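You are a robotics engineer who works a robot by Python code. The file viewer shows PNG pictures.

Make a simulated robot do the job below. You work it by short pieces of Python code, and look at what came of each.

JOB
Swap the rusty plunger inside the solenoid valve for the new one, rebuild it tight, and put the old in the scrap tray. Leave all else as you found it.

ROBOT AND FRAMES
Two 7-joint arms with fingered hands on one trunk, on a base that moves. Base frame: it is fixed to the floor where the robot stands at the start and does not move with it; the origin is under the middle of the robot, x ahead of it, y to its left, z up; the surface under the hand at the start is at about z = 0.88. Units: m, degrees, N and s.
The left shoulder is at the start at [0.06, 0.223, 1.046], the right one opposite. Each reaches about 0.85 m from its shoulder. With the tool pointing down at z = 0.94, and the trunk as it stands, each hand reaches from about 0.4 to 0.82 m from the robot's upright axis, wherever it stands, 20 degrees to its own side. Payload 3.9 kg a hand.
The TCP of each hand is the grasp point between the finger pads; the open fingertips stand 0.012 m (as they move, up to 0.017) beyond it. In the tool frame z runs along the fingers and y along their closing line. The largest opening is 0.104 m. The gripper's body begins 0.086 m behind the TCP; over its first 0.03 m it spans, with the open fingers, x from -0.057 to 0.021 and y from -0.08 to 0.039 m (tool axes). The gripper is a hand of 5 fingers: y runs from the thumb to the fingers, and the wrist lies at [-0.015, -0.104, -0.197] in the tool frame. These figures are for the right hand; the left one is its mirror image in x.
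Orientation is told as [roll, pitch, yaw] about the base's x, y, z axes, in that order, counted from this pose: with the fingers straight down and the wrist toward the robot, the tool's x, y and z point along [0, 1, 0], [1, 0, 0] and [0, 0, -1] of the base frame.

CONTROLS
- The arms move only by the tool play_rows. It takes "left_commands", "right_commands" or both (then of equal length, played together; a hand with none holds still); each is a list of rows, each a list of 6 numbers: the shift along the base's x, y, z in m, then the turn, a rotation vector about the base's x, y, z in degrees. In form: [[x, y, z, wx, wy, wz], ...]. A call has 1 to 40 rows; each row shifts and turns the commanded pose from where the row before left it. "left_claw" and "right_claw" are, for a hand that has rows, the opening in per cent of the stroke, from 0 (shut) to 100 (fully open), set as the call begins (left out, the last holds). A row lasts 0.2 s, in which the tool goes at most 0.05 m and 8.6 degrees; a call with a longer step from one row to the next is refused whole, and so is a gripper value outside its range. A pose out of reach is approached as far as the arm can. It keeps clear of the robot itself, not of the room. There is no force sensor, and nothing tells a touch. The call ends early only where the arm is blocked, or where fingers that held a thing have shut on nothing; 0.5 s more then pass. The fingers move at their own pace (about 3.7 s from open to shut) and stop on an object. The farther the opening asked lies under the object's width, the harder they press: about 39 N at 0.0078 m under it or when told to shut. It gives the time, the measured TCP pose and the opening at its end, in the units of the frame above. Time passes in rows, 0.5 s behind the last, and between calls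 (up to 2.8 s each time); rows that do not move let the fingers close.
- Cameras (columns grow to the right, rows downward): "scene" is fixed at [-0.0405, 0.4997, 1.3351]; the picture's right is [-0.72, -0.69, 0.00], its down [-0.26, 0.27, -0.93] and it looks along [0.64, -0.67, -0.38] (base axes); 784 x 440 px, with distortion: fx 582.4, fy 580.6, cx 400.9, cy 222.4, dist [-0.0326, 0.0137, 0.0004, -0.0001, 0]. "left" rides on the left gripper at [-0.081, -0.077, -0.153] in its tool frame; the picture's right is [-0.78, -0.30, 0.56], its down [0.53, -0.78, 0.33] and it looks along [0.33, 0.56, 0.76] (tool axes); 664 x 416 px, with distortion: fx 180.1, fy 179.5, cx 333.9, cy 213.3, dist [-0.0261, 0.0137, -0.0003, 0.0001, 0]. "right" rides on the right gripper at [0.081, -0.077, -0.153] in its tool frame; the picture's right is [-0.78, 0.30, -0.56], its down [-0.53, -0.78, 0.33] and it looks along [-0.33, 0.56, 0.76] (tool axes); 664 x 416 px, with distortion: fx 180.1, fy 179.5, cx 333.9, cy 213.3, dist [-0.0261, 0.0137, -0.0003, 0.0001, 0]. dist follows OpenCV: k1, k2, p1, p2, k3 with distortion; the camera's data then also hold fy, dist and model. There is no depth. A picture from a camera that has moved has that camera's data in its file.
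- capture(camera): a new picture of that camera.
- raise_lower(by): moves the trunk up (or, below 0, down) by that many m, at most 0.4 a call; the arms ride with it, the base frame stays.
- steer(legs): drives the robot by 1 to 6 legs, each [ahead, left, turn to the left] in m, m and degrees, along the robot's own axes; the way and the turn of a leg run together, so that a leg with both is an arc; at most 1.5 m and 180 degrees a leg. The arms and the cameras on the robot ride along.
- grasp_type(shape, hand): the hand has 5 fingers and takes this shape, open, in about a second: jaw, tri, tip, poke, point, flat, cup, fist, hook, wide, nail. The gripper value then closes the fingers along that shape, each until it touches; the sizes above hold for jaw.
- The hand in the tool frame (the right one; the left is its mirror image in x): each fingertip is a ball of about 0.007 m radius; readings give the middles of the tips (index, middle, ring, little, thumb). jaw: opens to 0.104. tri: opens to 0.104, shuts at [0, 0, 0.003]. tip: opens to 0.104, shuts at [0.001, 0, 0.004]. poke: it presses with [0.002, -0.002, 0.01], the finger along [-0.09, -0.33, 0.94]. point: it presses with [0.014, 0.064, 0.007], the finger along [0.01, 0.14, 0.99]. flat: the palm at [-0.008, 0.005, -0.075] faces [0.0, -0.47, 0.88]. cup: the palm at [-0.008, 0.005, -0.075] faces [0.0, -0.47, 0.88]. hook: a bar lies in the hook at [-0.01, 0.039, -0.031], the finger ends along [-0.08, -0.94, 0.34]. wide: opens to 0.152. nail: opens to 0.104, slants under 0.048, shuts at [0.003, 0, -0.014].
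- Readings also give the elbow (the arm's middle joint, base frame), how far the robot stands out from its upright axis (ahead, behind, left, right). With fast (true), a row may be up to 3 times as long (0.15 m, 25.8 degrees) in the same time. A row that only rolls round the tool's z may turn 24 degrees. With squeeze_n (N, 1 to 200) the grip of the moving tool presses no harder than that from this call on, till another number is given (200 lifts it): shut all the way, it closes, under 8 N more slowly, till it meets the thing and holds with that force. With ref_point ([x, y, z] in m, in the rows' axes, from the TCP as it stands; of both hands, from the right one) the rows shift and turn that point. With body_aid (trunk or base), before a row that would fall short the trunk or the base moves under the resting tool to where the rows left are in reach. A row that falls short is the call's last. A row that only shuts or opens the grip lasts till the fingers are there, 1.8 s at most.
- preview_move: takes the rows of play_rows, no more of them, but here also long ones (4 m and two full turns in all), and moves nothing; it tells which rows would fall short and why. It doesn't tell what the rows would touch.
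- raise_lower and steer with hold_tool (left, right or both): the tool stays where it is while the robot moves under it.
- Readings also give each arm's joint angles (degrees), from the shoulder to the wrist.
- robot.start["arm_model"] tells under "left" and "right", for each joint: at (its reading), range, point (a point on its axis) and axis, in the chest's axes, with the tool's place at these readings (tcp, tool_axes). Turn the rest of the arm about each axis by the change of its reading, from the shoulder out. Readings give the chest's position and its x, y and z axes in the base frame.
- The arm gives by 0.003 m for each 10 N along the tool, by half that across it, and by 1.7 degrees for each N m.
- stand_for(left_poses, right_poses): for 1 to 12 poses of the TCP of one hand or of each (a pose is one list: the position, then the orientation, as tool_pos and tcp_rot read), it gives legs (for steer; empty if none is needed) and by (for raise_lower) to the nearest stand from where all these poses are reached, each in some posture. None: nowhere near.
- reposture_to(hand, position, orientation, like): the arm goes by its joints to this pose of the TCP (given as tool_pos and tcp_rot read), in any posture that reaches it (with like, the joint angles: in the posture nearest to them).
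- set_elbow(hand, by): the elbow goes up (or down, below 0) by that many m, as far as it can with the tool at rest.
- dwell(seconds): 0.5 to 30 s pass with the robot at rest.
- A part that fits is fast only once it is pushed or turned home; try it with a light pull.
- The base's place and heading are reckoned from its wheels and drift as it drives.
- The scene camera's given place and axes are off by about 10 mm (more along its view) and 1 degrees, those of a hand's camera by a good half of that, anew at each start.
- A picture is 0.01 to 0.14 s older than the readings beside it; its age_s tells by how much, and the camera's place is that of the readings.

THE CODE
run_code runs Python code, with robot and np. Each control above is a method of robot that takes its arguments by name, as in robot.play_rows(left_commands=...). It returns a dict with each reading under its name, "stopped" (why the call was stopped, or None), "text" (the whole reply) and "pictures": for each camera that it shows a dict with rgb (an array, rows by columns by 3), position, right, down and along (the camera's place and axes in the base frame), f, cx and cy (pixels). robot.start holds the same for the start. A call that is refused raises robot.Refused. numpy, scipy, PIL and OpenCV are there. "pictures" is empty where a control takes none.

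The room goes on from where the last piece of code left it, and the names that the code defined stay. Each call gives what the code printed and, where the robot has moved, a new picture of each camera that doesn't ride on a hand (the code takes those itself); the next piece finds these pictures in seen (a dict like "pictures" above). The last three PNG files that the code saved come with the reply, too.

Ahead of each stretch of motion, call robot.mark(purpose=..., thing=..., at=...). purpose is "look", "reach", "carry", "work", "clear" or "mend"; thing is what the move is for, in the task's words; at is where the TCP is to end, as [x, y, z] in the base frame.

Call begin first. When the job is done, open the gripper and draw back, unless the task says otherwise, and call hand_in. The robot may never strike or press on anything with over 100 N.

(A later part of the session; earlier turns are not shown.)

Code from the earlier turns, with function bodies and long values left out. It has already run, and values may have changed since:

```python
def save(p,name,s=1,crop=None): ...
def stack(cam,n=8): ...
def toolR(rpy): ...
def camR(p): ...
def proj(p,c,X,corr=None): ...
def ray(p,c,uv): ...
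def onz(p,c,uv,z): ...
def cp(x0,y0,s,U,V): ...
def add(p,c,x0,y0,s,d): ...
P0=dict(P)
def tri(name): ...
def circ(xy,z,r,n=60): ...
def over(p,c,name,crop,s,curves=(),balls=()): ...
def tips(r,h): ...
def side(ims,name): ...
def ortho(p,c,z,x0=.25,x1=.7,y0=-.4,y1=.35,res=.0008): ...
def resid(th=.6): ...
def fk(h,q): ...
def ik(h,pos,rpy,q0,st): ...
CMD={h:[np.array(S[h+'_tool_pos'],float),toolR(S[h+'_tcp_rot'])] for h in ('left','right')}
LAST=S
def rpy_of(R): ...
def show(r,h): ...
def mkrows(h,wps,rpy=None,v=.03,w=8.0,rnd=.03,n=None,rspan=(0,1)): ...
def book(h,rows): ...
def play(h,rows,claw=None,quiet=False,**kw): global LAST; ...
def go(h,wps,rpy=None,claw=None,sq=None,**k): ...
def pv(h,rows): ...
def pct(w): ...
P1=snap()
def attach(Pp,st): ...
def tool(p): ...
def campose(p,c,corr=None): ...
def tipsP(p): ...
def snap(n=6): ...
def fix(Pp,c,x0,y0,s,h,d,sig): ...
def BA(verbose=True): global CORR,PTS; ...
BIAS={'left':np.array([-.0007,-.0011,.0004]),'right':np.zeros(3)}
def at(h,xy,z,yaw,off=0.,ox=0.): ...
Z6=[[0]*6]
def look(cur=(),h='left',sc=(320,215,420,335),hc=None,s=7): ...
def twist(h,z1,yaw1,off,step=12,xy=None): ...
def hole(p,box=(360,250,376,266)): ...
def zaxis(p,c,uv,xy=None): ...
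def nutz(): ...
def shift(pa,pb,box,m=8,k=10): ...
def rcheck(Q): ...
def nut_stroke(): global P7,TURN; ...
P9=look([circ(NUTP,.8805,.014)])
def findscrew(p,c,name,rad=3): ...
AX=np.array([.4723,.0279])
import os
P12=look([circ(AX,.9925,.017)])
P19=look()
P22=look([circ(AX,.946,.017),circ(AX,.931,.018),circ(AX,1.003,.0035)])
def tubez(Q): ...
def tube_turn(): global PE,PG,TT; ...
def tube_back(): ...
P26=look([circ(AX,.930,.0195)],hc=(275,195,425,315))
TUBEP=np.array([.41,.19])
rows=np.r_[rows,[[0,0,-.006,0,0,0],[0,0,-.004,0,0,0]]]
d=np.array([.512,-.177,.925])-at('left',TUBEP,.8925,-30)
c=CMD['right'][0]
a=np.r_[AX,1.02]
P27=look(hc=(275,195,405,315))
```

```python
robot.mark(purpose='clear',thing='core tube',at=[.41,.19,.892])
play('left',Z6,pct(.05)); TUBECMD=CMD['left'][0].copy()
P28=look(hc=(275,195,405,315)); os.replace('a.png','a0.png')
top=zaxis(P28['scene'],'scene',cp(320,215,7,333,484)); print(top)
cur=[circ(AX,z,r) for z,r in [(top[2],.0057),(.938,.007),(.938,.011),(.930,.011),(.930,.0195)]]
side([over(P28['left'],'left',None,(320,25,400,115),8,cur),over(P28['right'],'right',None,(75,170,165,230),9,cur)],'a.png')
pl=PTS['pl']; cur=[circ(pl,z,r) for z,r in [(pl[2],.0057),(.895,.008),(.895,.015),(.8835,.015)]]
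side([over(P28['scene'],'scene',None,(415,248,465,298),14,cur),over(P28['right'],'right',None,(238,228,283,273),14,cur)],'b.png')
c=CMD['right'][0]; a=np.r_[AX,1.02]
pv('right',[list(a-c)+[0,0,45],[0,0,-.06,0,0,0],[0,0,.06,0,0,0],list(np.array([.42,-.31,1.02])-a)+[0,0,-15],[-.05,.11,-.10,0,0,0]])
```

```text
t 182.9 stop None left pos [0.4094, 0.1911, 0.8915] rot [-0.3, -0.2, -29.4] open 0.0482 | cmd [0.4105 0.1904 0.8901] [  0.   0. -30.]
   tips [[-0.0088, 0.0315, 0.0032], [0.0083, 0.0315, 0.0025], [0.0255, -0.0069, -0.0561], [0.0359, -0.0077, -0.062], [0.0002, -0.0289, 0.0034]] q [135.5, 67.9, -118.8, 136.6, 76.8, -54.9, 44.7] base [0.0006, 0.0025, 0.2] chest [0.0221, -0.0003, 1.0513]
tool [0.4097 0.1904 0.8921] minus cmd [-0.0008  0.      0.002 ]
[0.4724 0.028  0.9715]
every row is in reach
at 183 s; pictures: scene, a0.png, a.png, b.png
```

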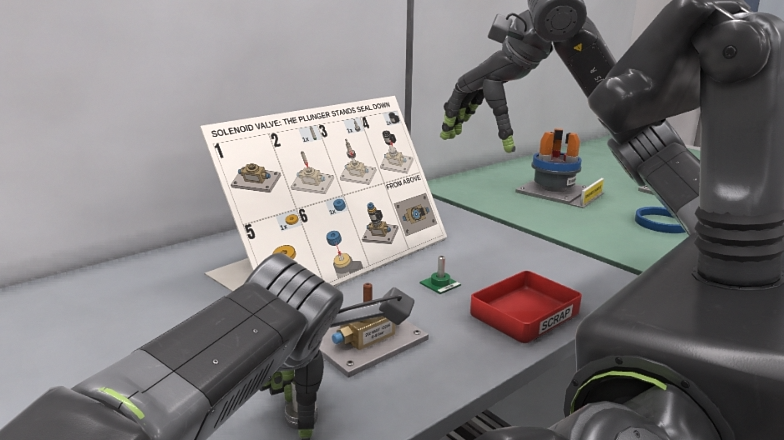

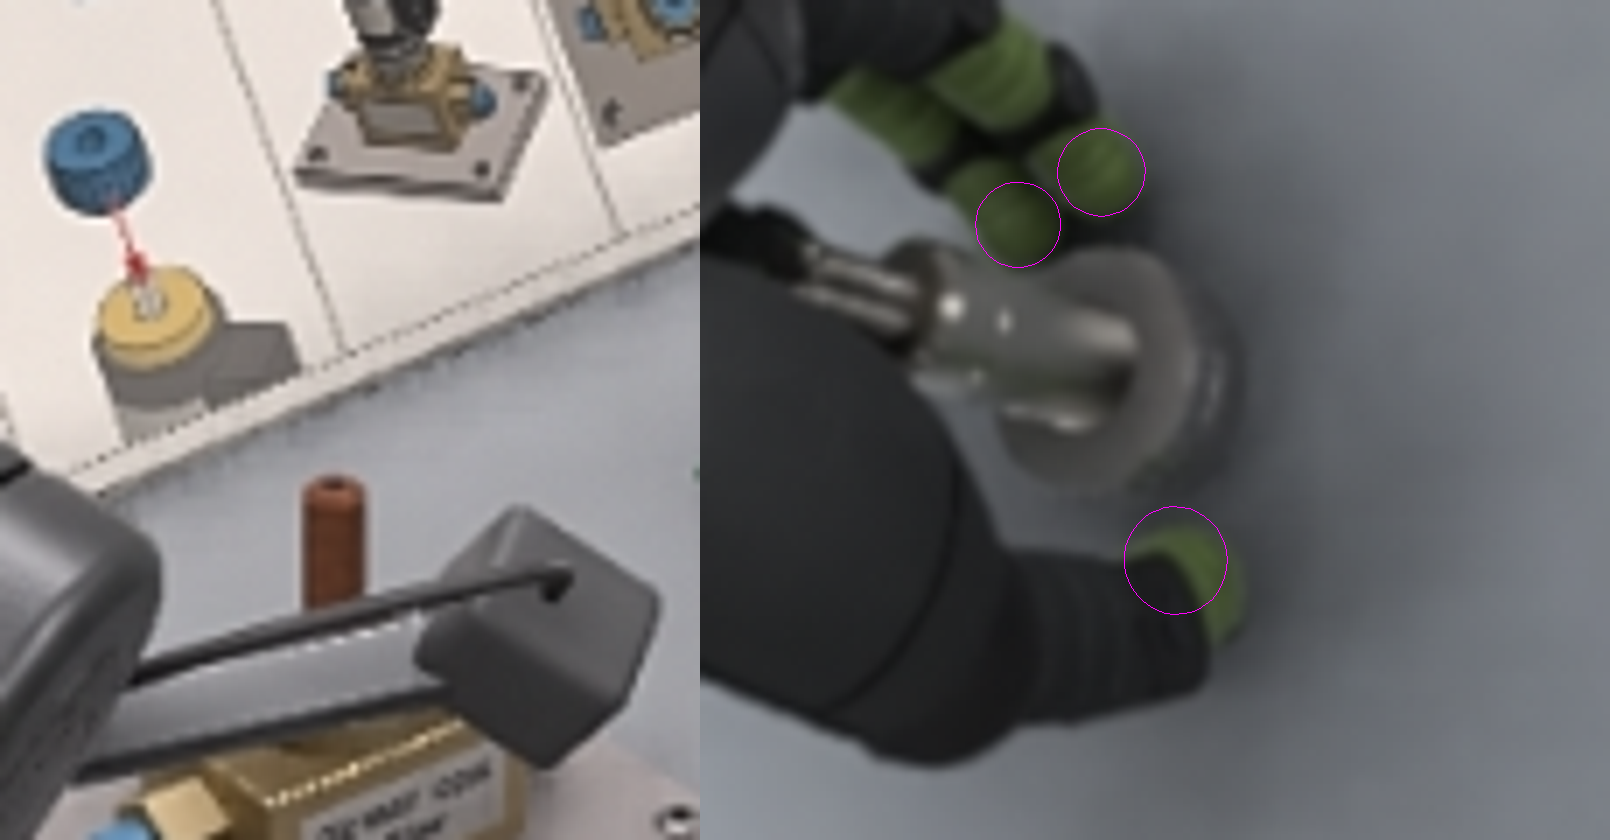

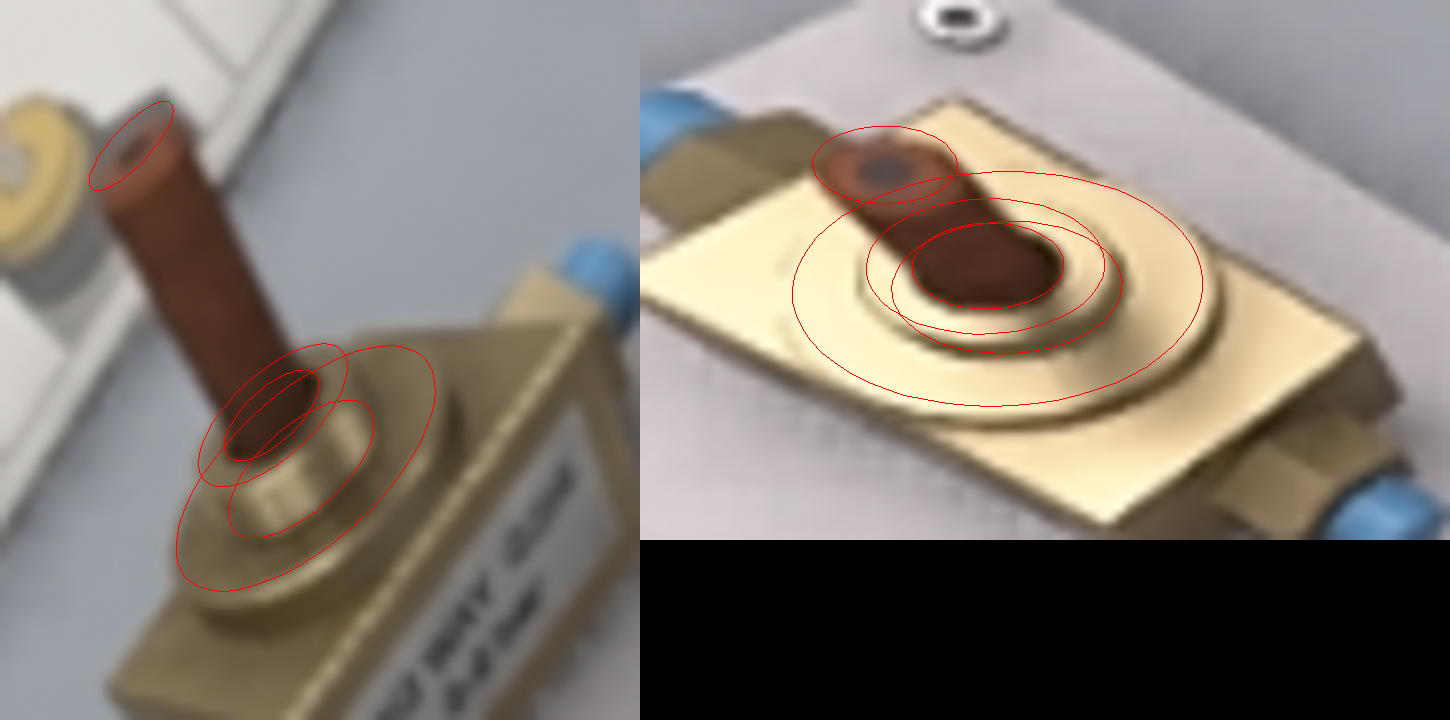

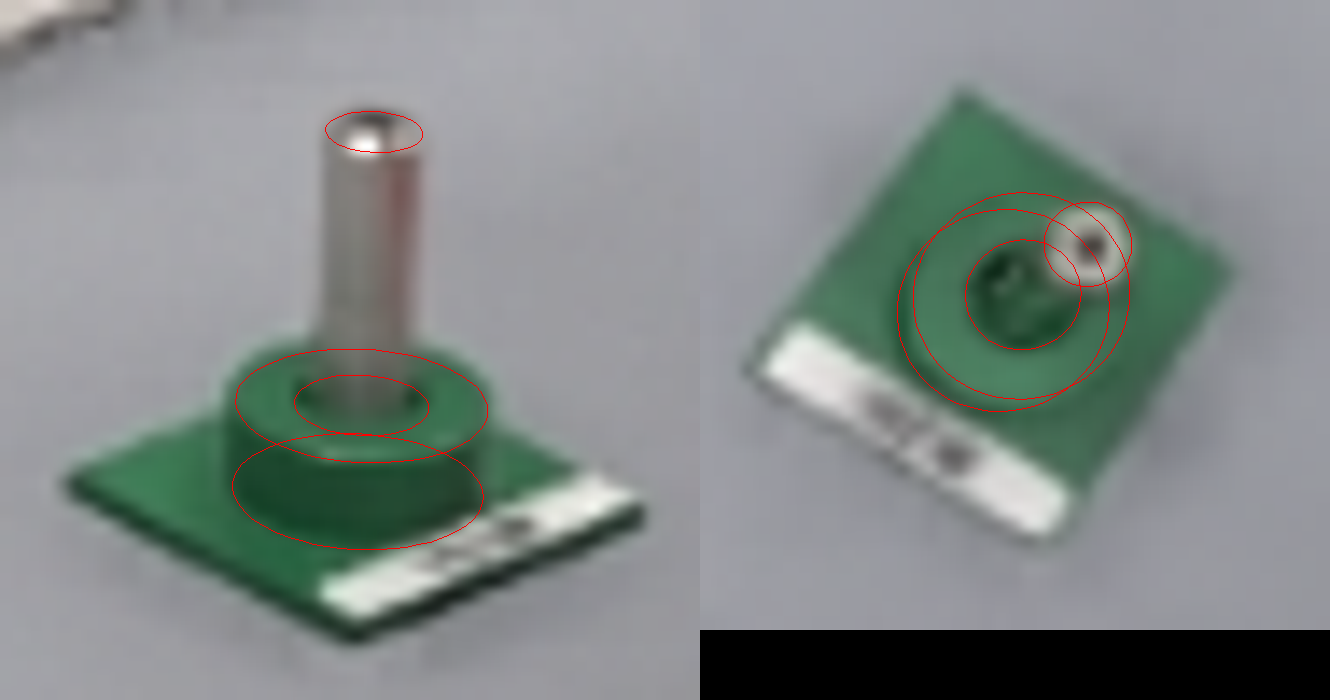

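```python
robot.mark(purpose='reach',thing='rusty plunger',at=[AX[0],AX[1],.965])
LAST=robot.grasp_type(shape='tri',hand='right')
go('right',[at('right',AX,1.04,45,.0015),at('right',AX,.966,45,.0015)],[0,0,45],claw=pct(.032),v=.026,rnd=.05,rspan=(0,.8))
P29=look([circ(AX,.971,.0057),circ(AX,.938,.007)],h='right')
bl=[(x,.007) for x in tipsP(P29['right'])[[0,1,4]]]
over(P29['left'],'left','b.png',(290,0,410,120),7,[circ(AX,.971,.0057)],bl)
```

```text
t 188.0 stop None right pos [0.4703, 0.0261, 0.9665] rot [-0.3, 0.0, 44.9] open 0.0313 | cmd [0.4712 0.0268 0.966 ] [ 0.  0. 45.]
   tips [[0.0089, 0.0231, 0.0046], [-0.0085, 0.0232, 0.0031], [-0.0247, -0.0067, -0.0548], [-0.036, -0.0077, -0.0621], [-0.0003, -0.0241, 0.0027]] q [101.0, 23.9, -68.7, 108.7, -105.8, 81.7, -141.2] base [0.0006, 0.0025, 0.2] chest [0.022, 0.0002, 1.0527]
tool [0.4706 0.0277 0.967 ] minus cmd [-0.0007  0.0008  0.001 ]
at 188 s; pictures: scene, a.png, b.png
```

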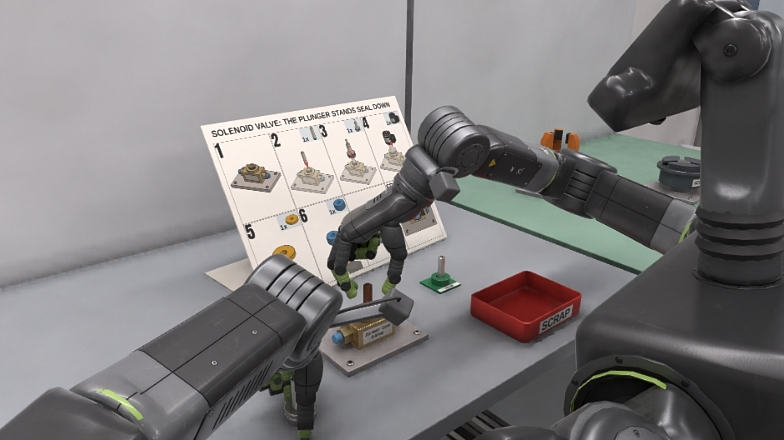

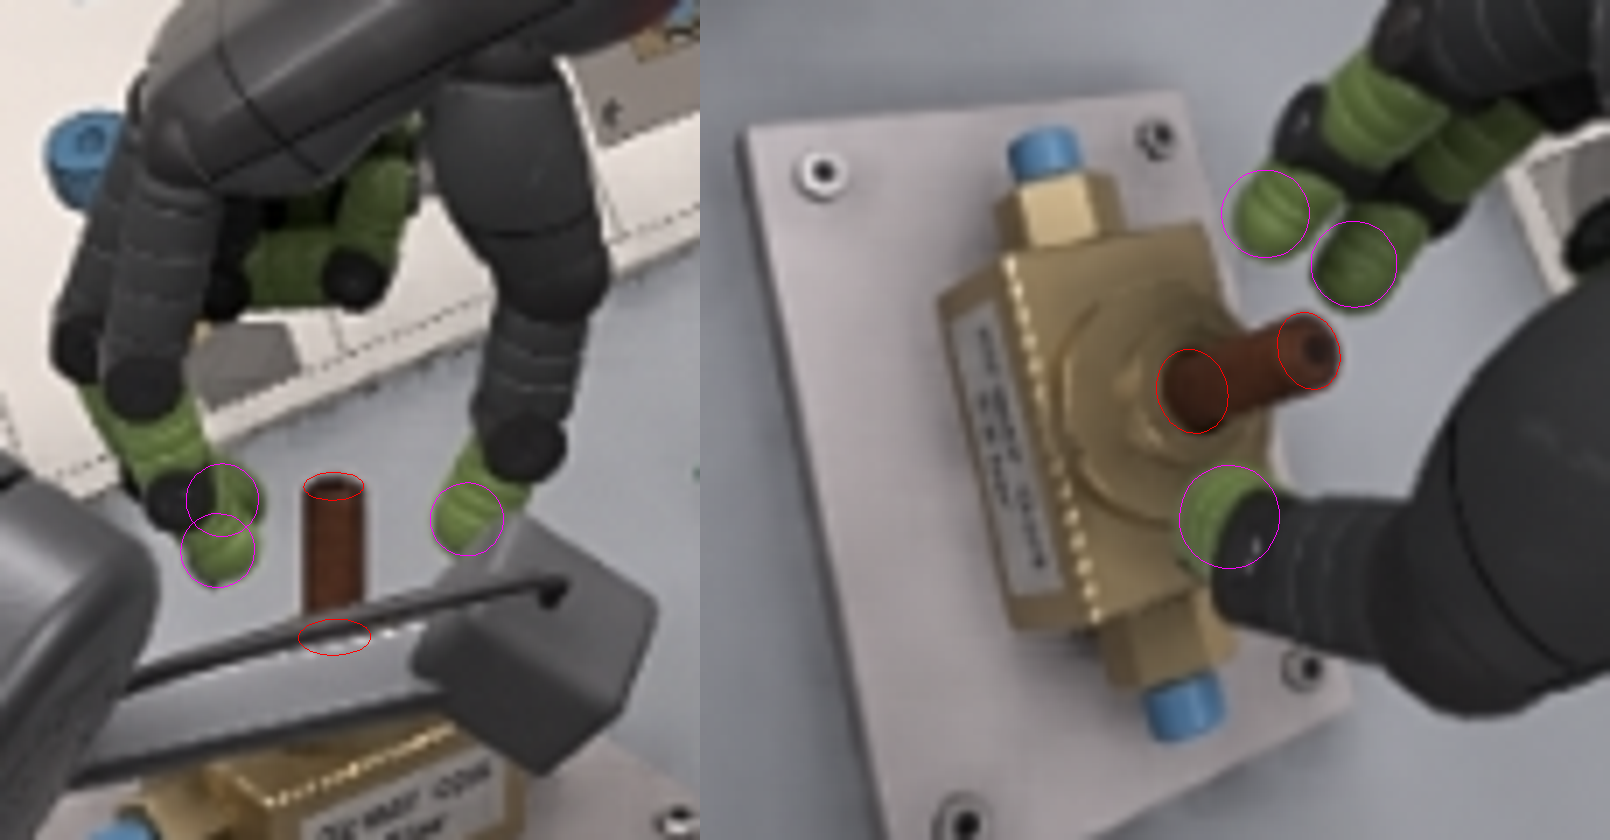

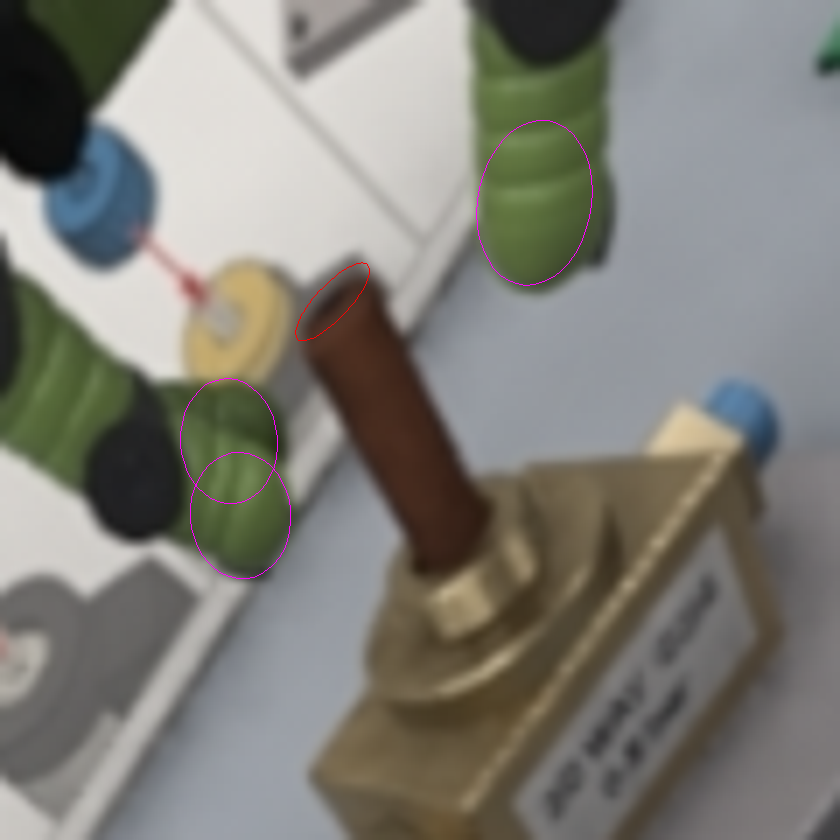

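```python
play('right',[[.0008,-.0009,-.001,0,0,0]]+Z6*6,0,squeeze_n=10)
P30=look([circ(AX,.971,.0057),circ(AX,.938,.007)],h='right'); os.replace('a.png','a0.png')
robot.mark(purpose='carry',thing='rusty plunger: take it out of the valve',at=[.42,-.33,1.03])
go('right',[CMD['right'][0]+[0,0,.035]],v=.009)
P31=look([circ(AX,1.006,.0057),circ(AX,.958,.0057),circ(AX,.938,.007)],h='right')
side([over(Q['left'],'left',None,(290,0,410,120),6) for Q in (P30,P31)],'b.png')
```

```text
t 189.8 stop None right pos [0.4702, 0.0265, 0.9651] rot [-0.3, 0.0, 44.9] open 0.0032 | cmd [0.472  0.0259 0.965 ] [ 0.  0. 45.]
   tips [[0.0089, 0.0084, 0.0038], [-0.0088, 0.006, 0.0045], [-0.0251, -0.0069, -0.0601], [-0.0355, -0.0071, -0.067], [-0.0001, -0.0091, 0.0025]] q [100.8, 24.1, -68.8, 108.6, -105.9, 81.5, -141.4] base [0.0006, 0.0025, 0.2] chest [0.0223, 0.0002, 1.0527]
tool [0.4712 0.0273 0.9646] minus cmd [-0.0009  0.0013 -0.0004]
t 191.5 stop None right pos [0.4706, 0.025, 1.0007] rot [-0.3, 0.0, 44.9] open 0.003 | cmd [0.472  0.0259 1.    ] [ 0.  0. 45.]
   tips [[0.0089, 0.0084, 0.0038], [-0.0098, 0.0067, 0.0029], [-0.025, -0.0047, -0.0653], [-0.0372, -0.0055, -0.0705], [-0.0001, -0.0099, 0.0029]] q [104.4, 22.9, -66.6, 105.9, -102.2, 84.0, -142.4] base [0.0006, 0.0025, 0.2] chest [0.022, 0.0001, 1.0526]
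tool [0.471  0.0262 1.0003] minus cmd [-0.0011  0.0002  0.0003]
at 192 s; pictures: scene, a0.png, a.png, b.png
```

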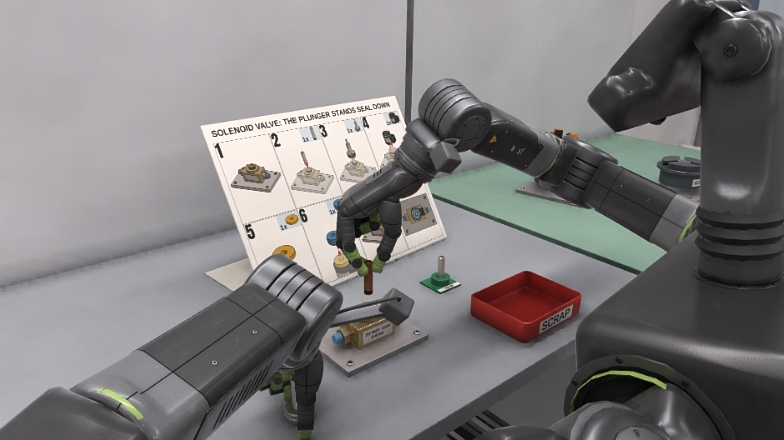

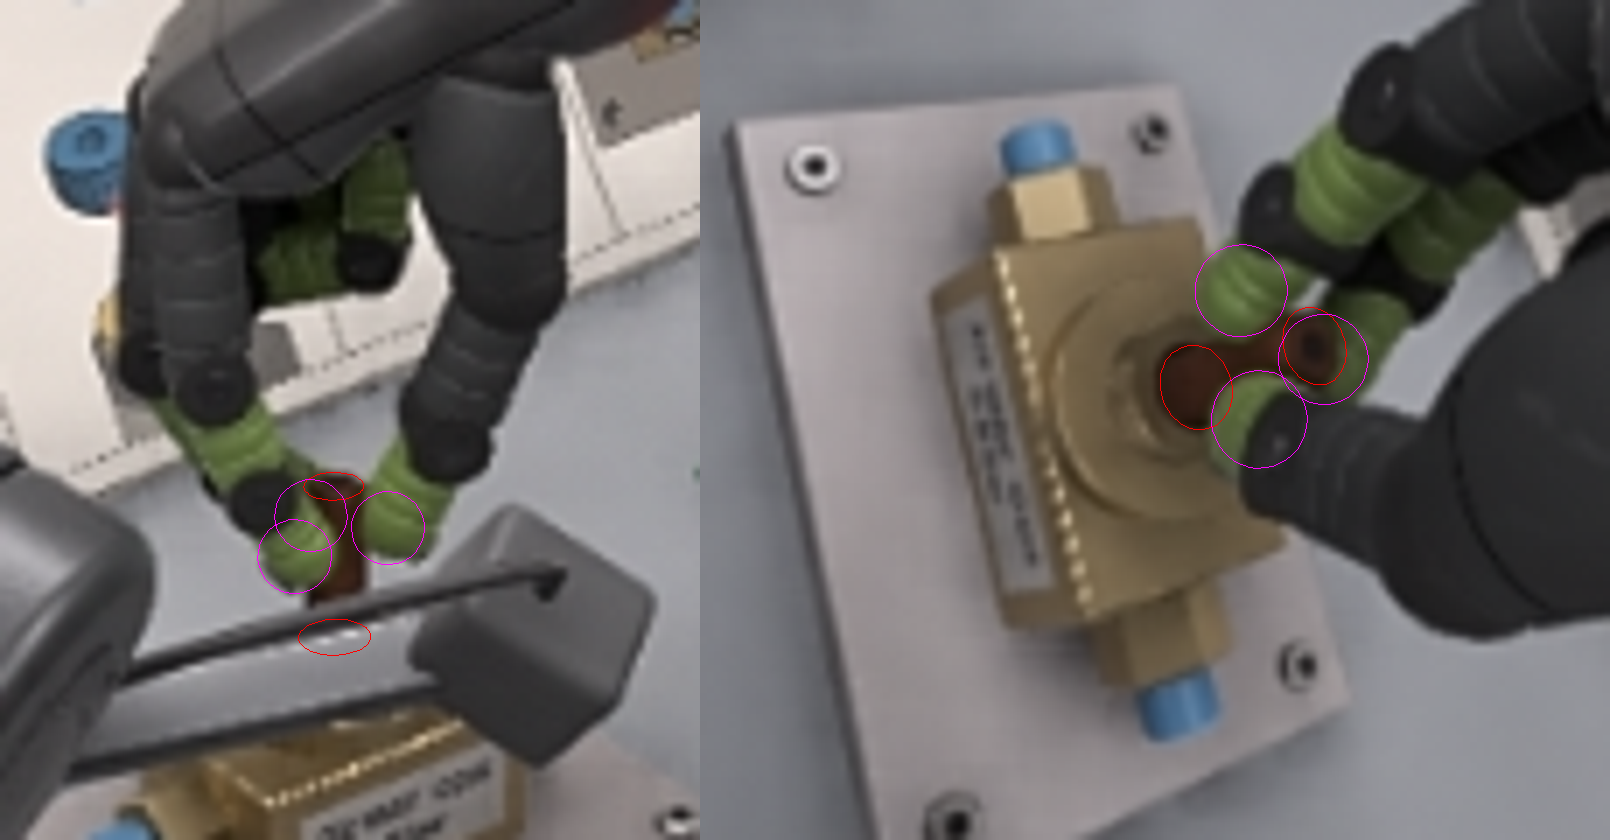

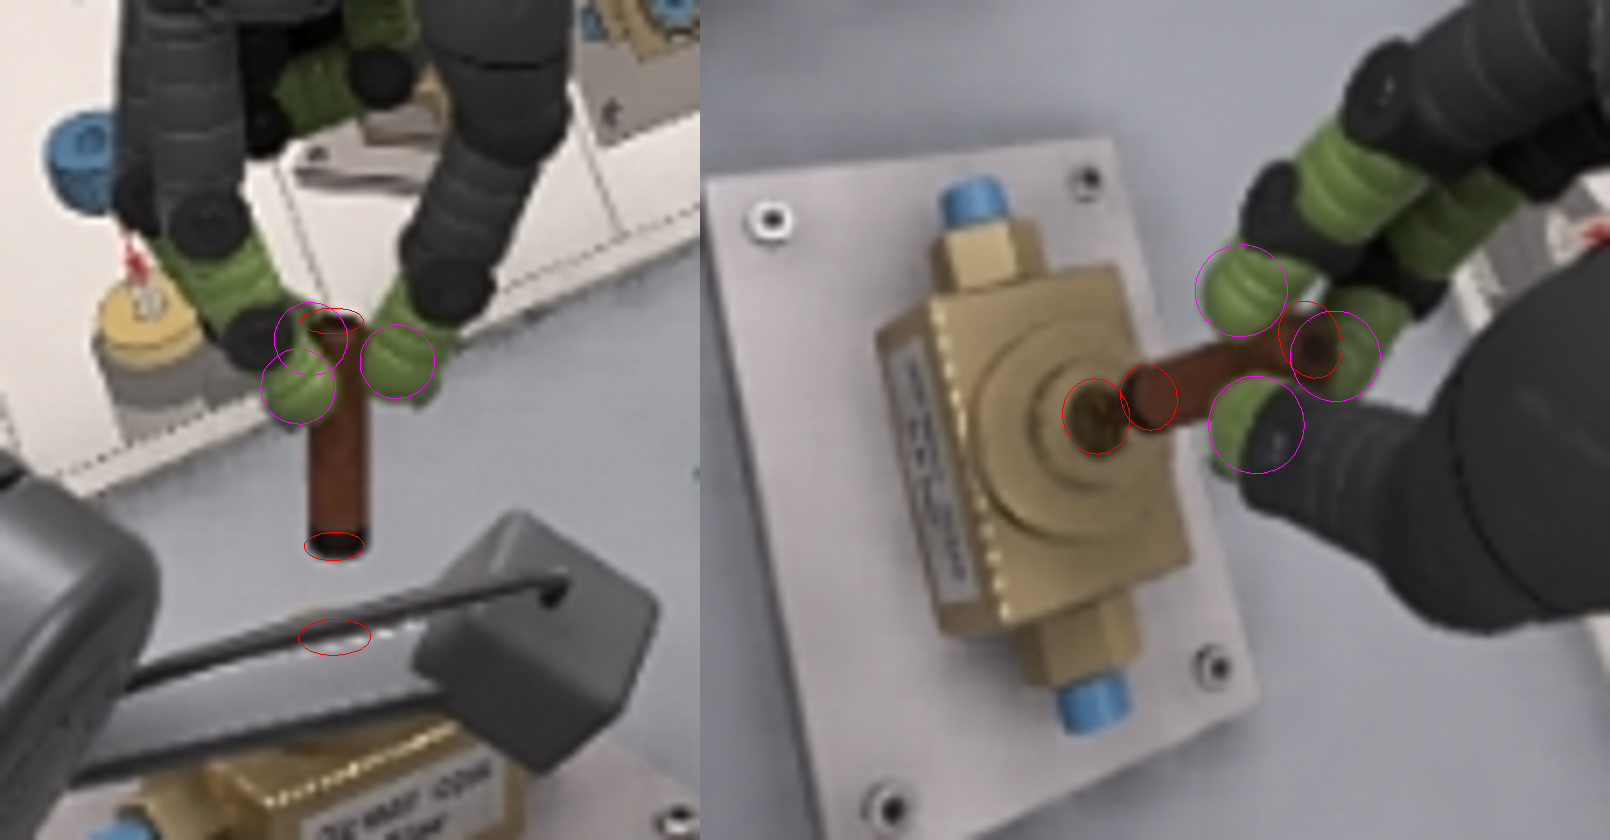

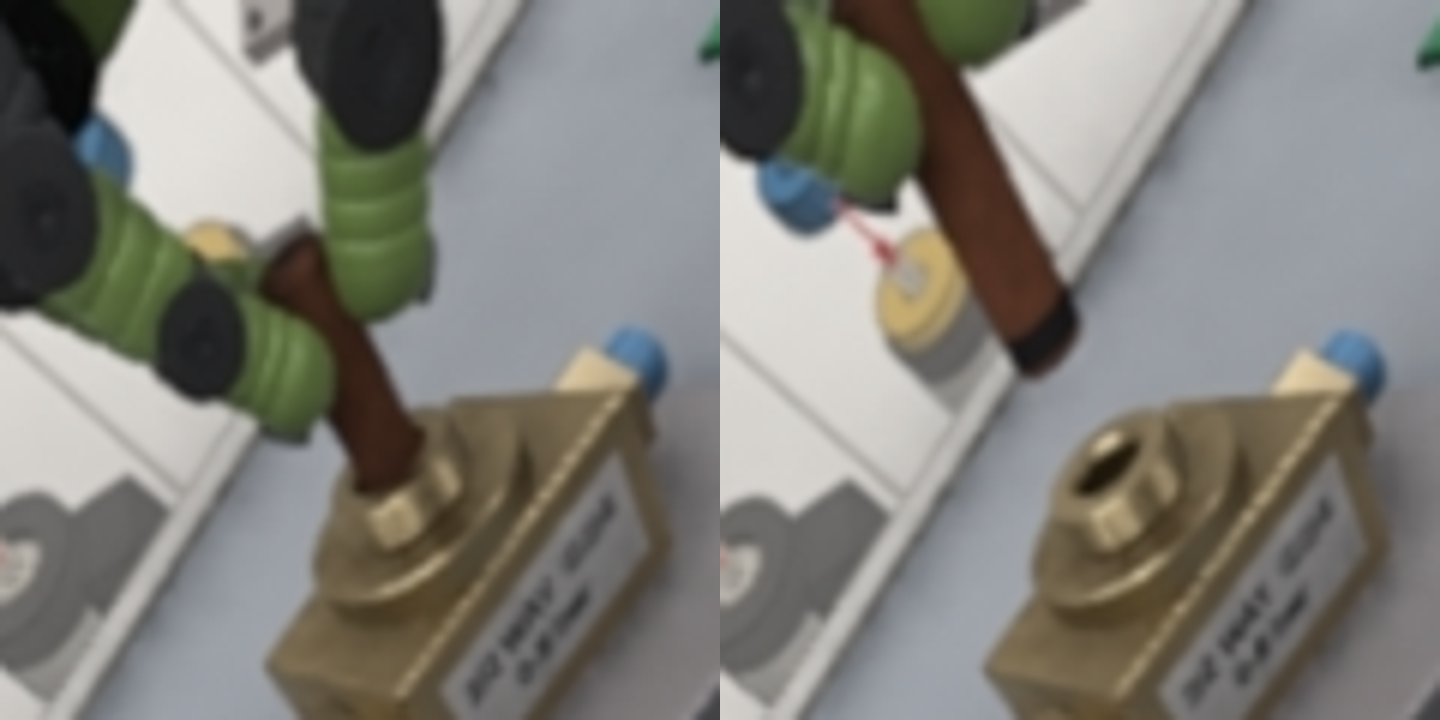

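```python
BIAS['right']=np.array([-.001,.0005,.0003])
print([onz(P0['scene'],'scene',cp(200,80,3,*U),.915) for U in [(815,652),(978,574),(1143,642),(975,730)]])
rows=mkrows('right',[[.46,0,1.02],[.37,-.22,1.01]],[0,0,15],v=.026); pv('right',rows)
robot.mark(purpose='carry',thing='rusty plunger: hold it aside above the scrap tray',at=[.37,-.22,1.01])
play('right',rows)
PL=PTS['pl'][:2].copy(); c=CMD['left'][0]
rowsL=mkrows('left',[[c[0],c[1],1.025],at('left',PL,1.0,-90,.0012),at('left',PL,.9255,-90,.0012)],[0,0,-90],v=.026,rnd=.04,rspan=(.18,.7)); pv('left',rowsL); print(len(rowsL)); print(rowsL[:7])
```

```text
[array([ 0.4117, -0.1269,  0.915 ]), array([ 0.402 , -0.2606,  0.915 ]), array([ 0.3001, -0.2533,  0.915 ]), array([ 0.3146, -0.1197,  0.915 ])]
every row is in reach
t 195.4 stop None right pos [0.3679, -0.2214, 1.0107] rot [-0.2, 0.0, 15.2] open 0.0031 | cmd [ 0.37 -0.22  1.01] [ 0.  0. 15.]
   tips [[0.0103, 0.0078, 0.004], [-0.0079, 0.0069, 0.0038], [-0.025, -0.0047, -0.0653], [-0.0372, -0.0055, -0.0705], [0.0003, -0.0105, 0.0019]] q [104.1, 67.6, -52.2, 136.8, -88.7, 95.6, -126.6] base [0.0006, 0.0025, 0.2] chest [0.0208, -0.0006, 1.0522]
every row is in reach
24
[[ 0.      0.      0.0085  0.     -0.     -0.    ]
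 [ 0.      0.      0.017   0.     -0.     -0.    ]
 [ 0.      0.      0.0255  0.     -0.     -0.    ]
 [ 0.      0.      0.0255  0.     -0.     -0.    ]
 [ 0.0001 -0.0003  0.0255  0.     -0.     -0.2098]
 [ 0.0027 -0.0098  0.0227  0.     -0.     -5.2448]
 [ 0.0064 -0.0228  0.0077  0.     -0.     -5.2448]]
at 195 s; pictures: scene
```

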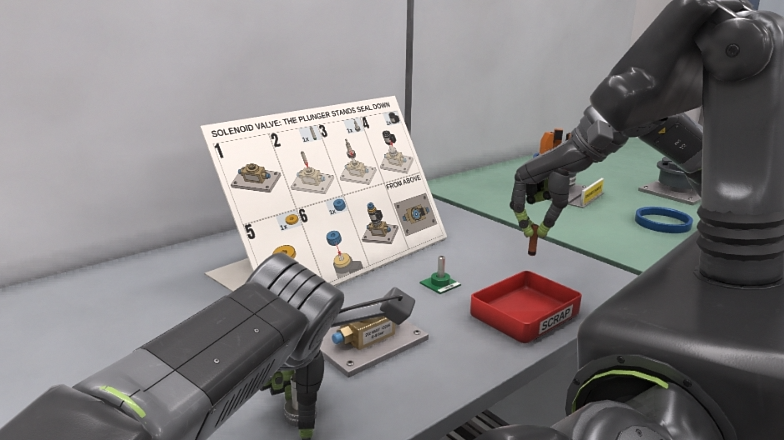

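```python
robot.mark(purpose='reach',thing='new plunger',at=[PL[0],PL[1],.9255])
play('left',rowsL)
P32=look([circ(PL,.931,.0057),circ(PL,.8955,.008)],sc=(395,195,495,315))
bl=[(x,.007) for x in tipsP(P32['left'])[[0,1,4]]]
u=proj(P32['right'],'right',np.r_[PL,.92]).astype(int); print(u)
over(P32['right'],'right','b.png',(u[0]-50,u[1]-50,u[0]+50,u[1]+50),8,[circ(PL,.931,.0057)],bl); save(P32['right'],'c.png',2)
```

```text
t 201.5 stop None left pos [0.5122, -0.1757, 0.9259] rot [0.0, -0.1, -88.9] open 0.0499 | cmd [ 0.5126 -0.1751  0.9231] [  0.   0. -90.]
   tips [[-0.0097, 0.0319, 0.0039], [0.0091, 0.0329, 0.0037], [0.0247, -0.0077, -0.0551], [0.0359, -0.0077, -0.062], [0.0005, -0.0333, 0.0028]] q [113.3, -0.8, -95.9, 65.0, 121.6, -56.6, -29.0] base [0.0006, 0.0025, 0.2] chest [0.0218, -0.0007, 1.0516]
tool [ 0.5129 -0.1759  0.9262] minus cmd [ 0.0003 -0.0008  0.0031]
[329 185]
at 202 s; pictures: scene, a.png, b.png, c.png
```

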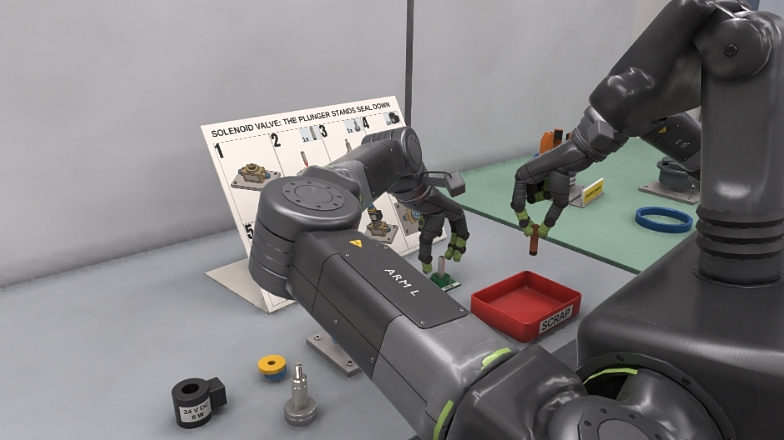

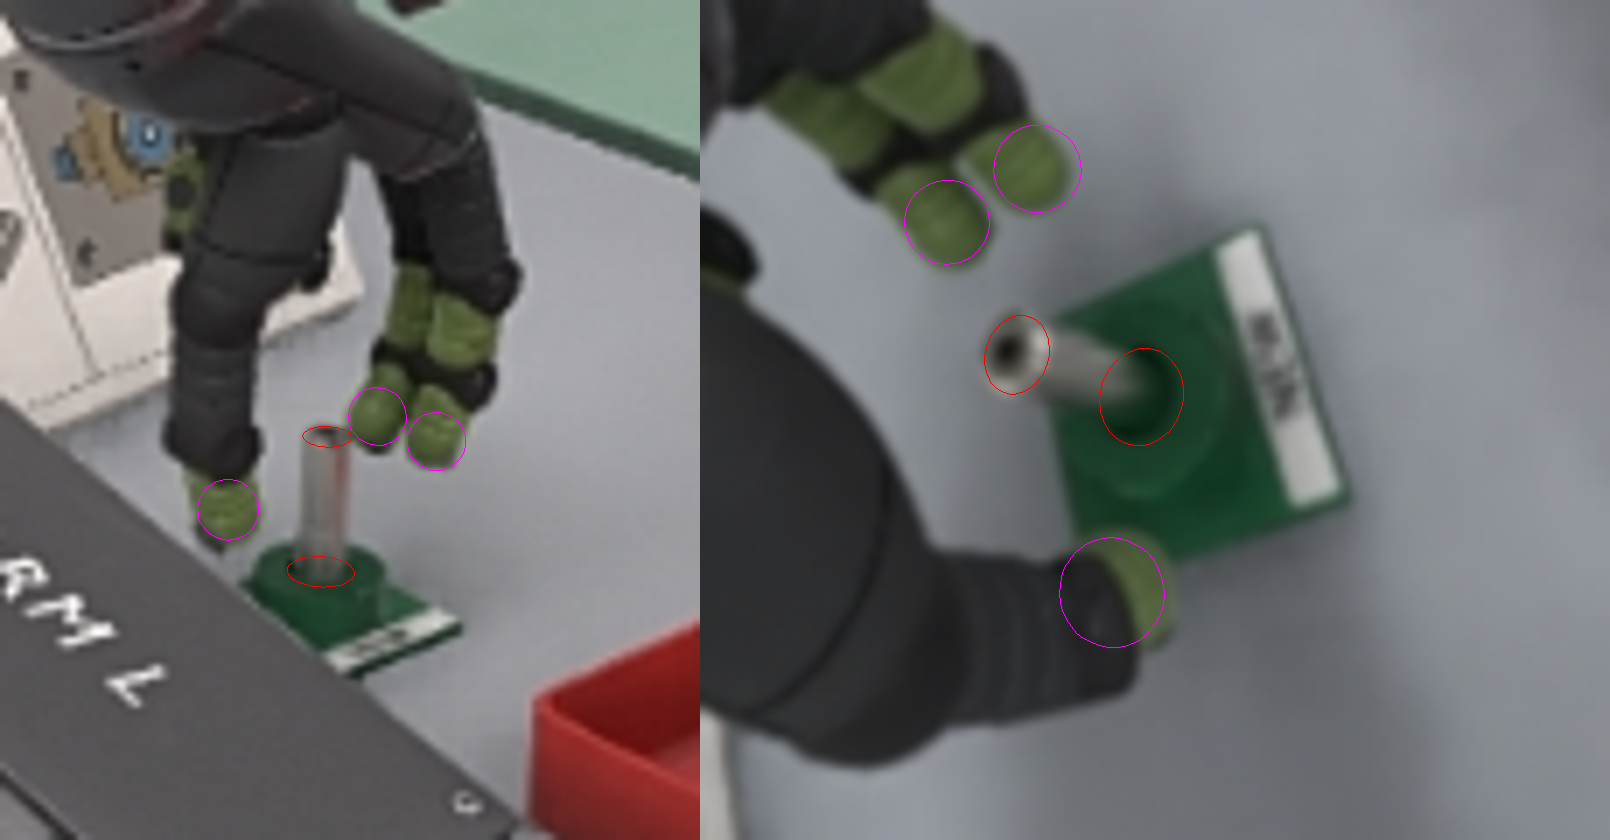

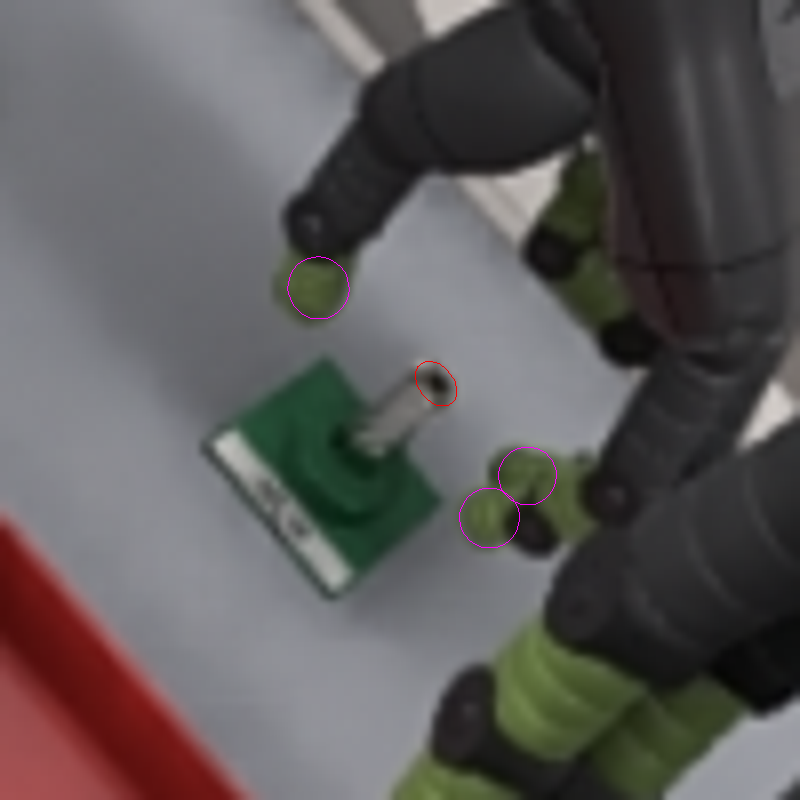

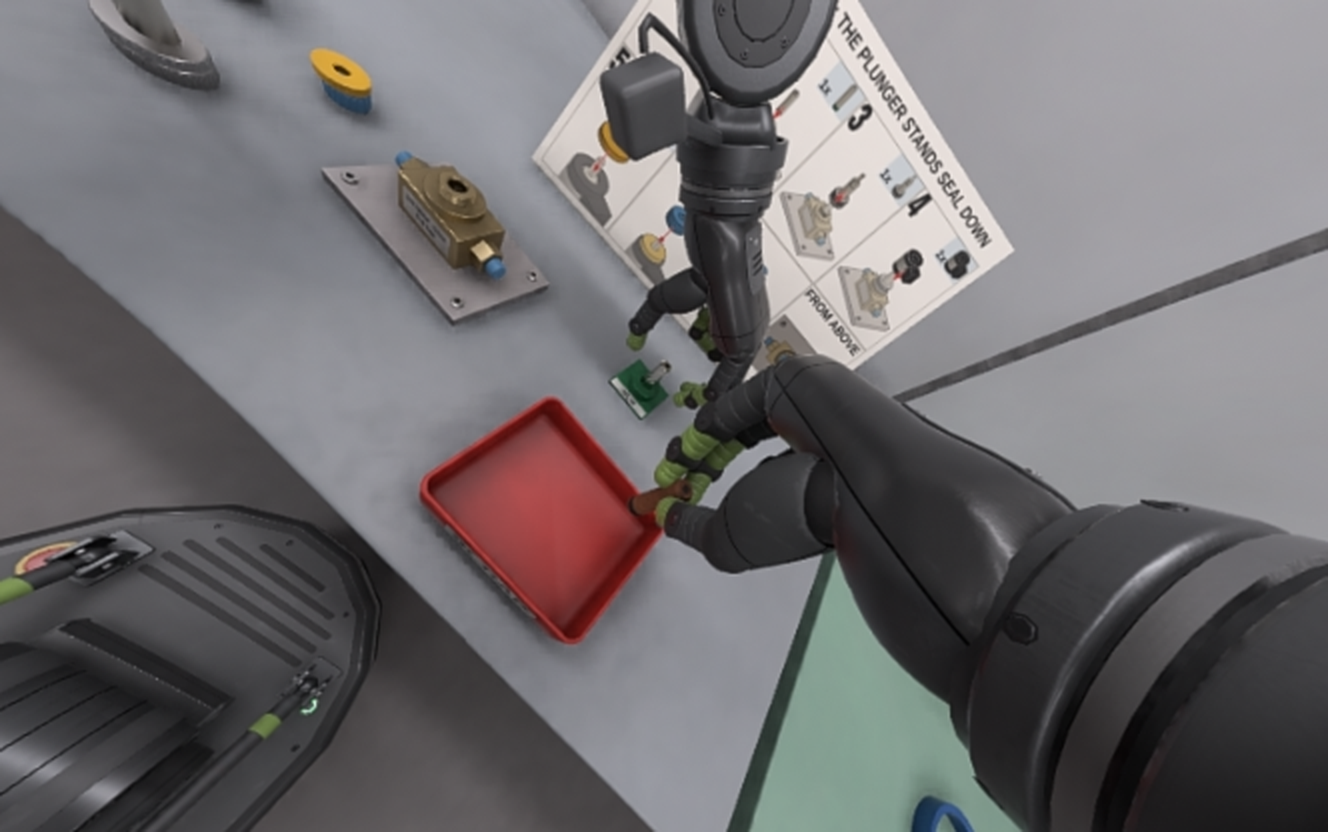

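```python
play('left',[[-.0004,.0004,-.0015,0,0,0]]+Z6*9,0,squeeze_n=10)
P33=look([circ(PL,.931,.0057),circ(PL,.8955,.008)],sc=(395,195,495,315)); os.replace('a.png','a0.png')
robot.mark(purpose='carry',thing='new plunger: stand it seal down in the valve',at=[AX[0],AX[1],.964])
c=CMD['left'][0]
go('left',[[c[0],c[1],1.005],at('left',AX,1.015,-90,.0008),at('left',AX,.986,-90,.0008)],v=.02,rnd=.04)
P34=look([circ(AX,.938,.007),circ(AX,.9445,.0057),circ(AX,.9925,.0057)])
over(P34['right'],'right','b.png',(180,30,290,140),8,[circ(AX,.938,.007),circ(AX,.9445,.0057),circ(AX,.9925,.0057)])
```

```text
t 204.0 stop None left pos [0.5109, -0.1734, 0.9239] rot [0.0, -0.1, -88.9] open 0.0025 | cmd [ 0.5122 -0.1747  0.9216] [  0.   0. -90.]
   tips [[-0.0086, 0.0048, 0.0036], [0.01, 0.0066, 0.0042], [0.0246, -0.0077, -0.0629], [0.0356, -0.0064, -0.0681], [0.0001, -0.0113, 0.0033]] q [113.2, -0.6, -95.9, 65.4, 121.4, -56.4, -28.9] base [0.0006, 0.0025, 0.2] chest [0.0219, -0.0008, 1.0516]
tool [ 0.5114 -0.1739  0.9245] minus cmd [-0.0008  0.0008  0.0029]
t 208.0 stop None left pos [0.4729, 0.0276, 0.9875] rot [0.0, -0.1, -88.9] open 0.0028 | cmd [0.4728 0.0291 0.9836] [  0.   0. -90.]
   tips [[-0.0086, 0.0048, 0.0036], [0.0092, 0.0062, 0.0038], [0.0247, -0.0039, -0.0643], [0.0375, -0.0053, -0.0707], [-0.0002, -0.0112, 0.0023]] q [120.0, 33.9, -92.4, 95.1, 125.1, -64.3, -30.2] base [0.0006, 0.0025, 0.2] chest [0.0218, -0.0001, 1.0517]
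tool [0.4726 0.0279 0.9871] minus cmd [-0.0002 -0.0012  0.0035]
at 208 s; pictures: scene, a0.png, a.png, b.png
```

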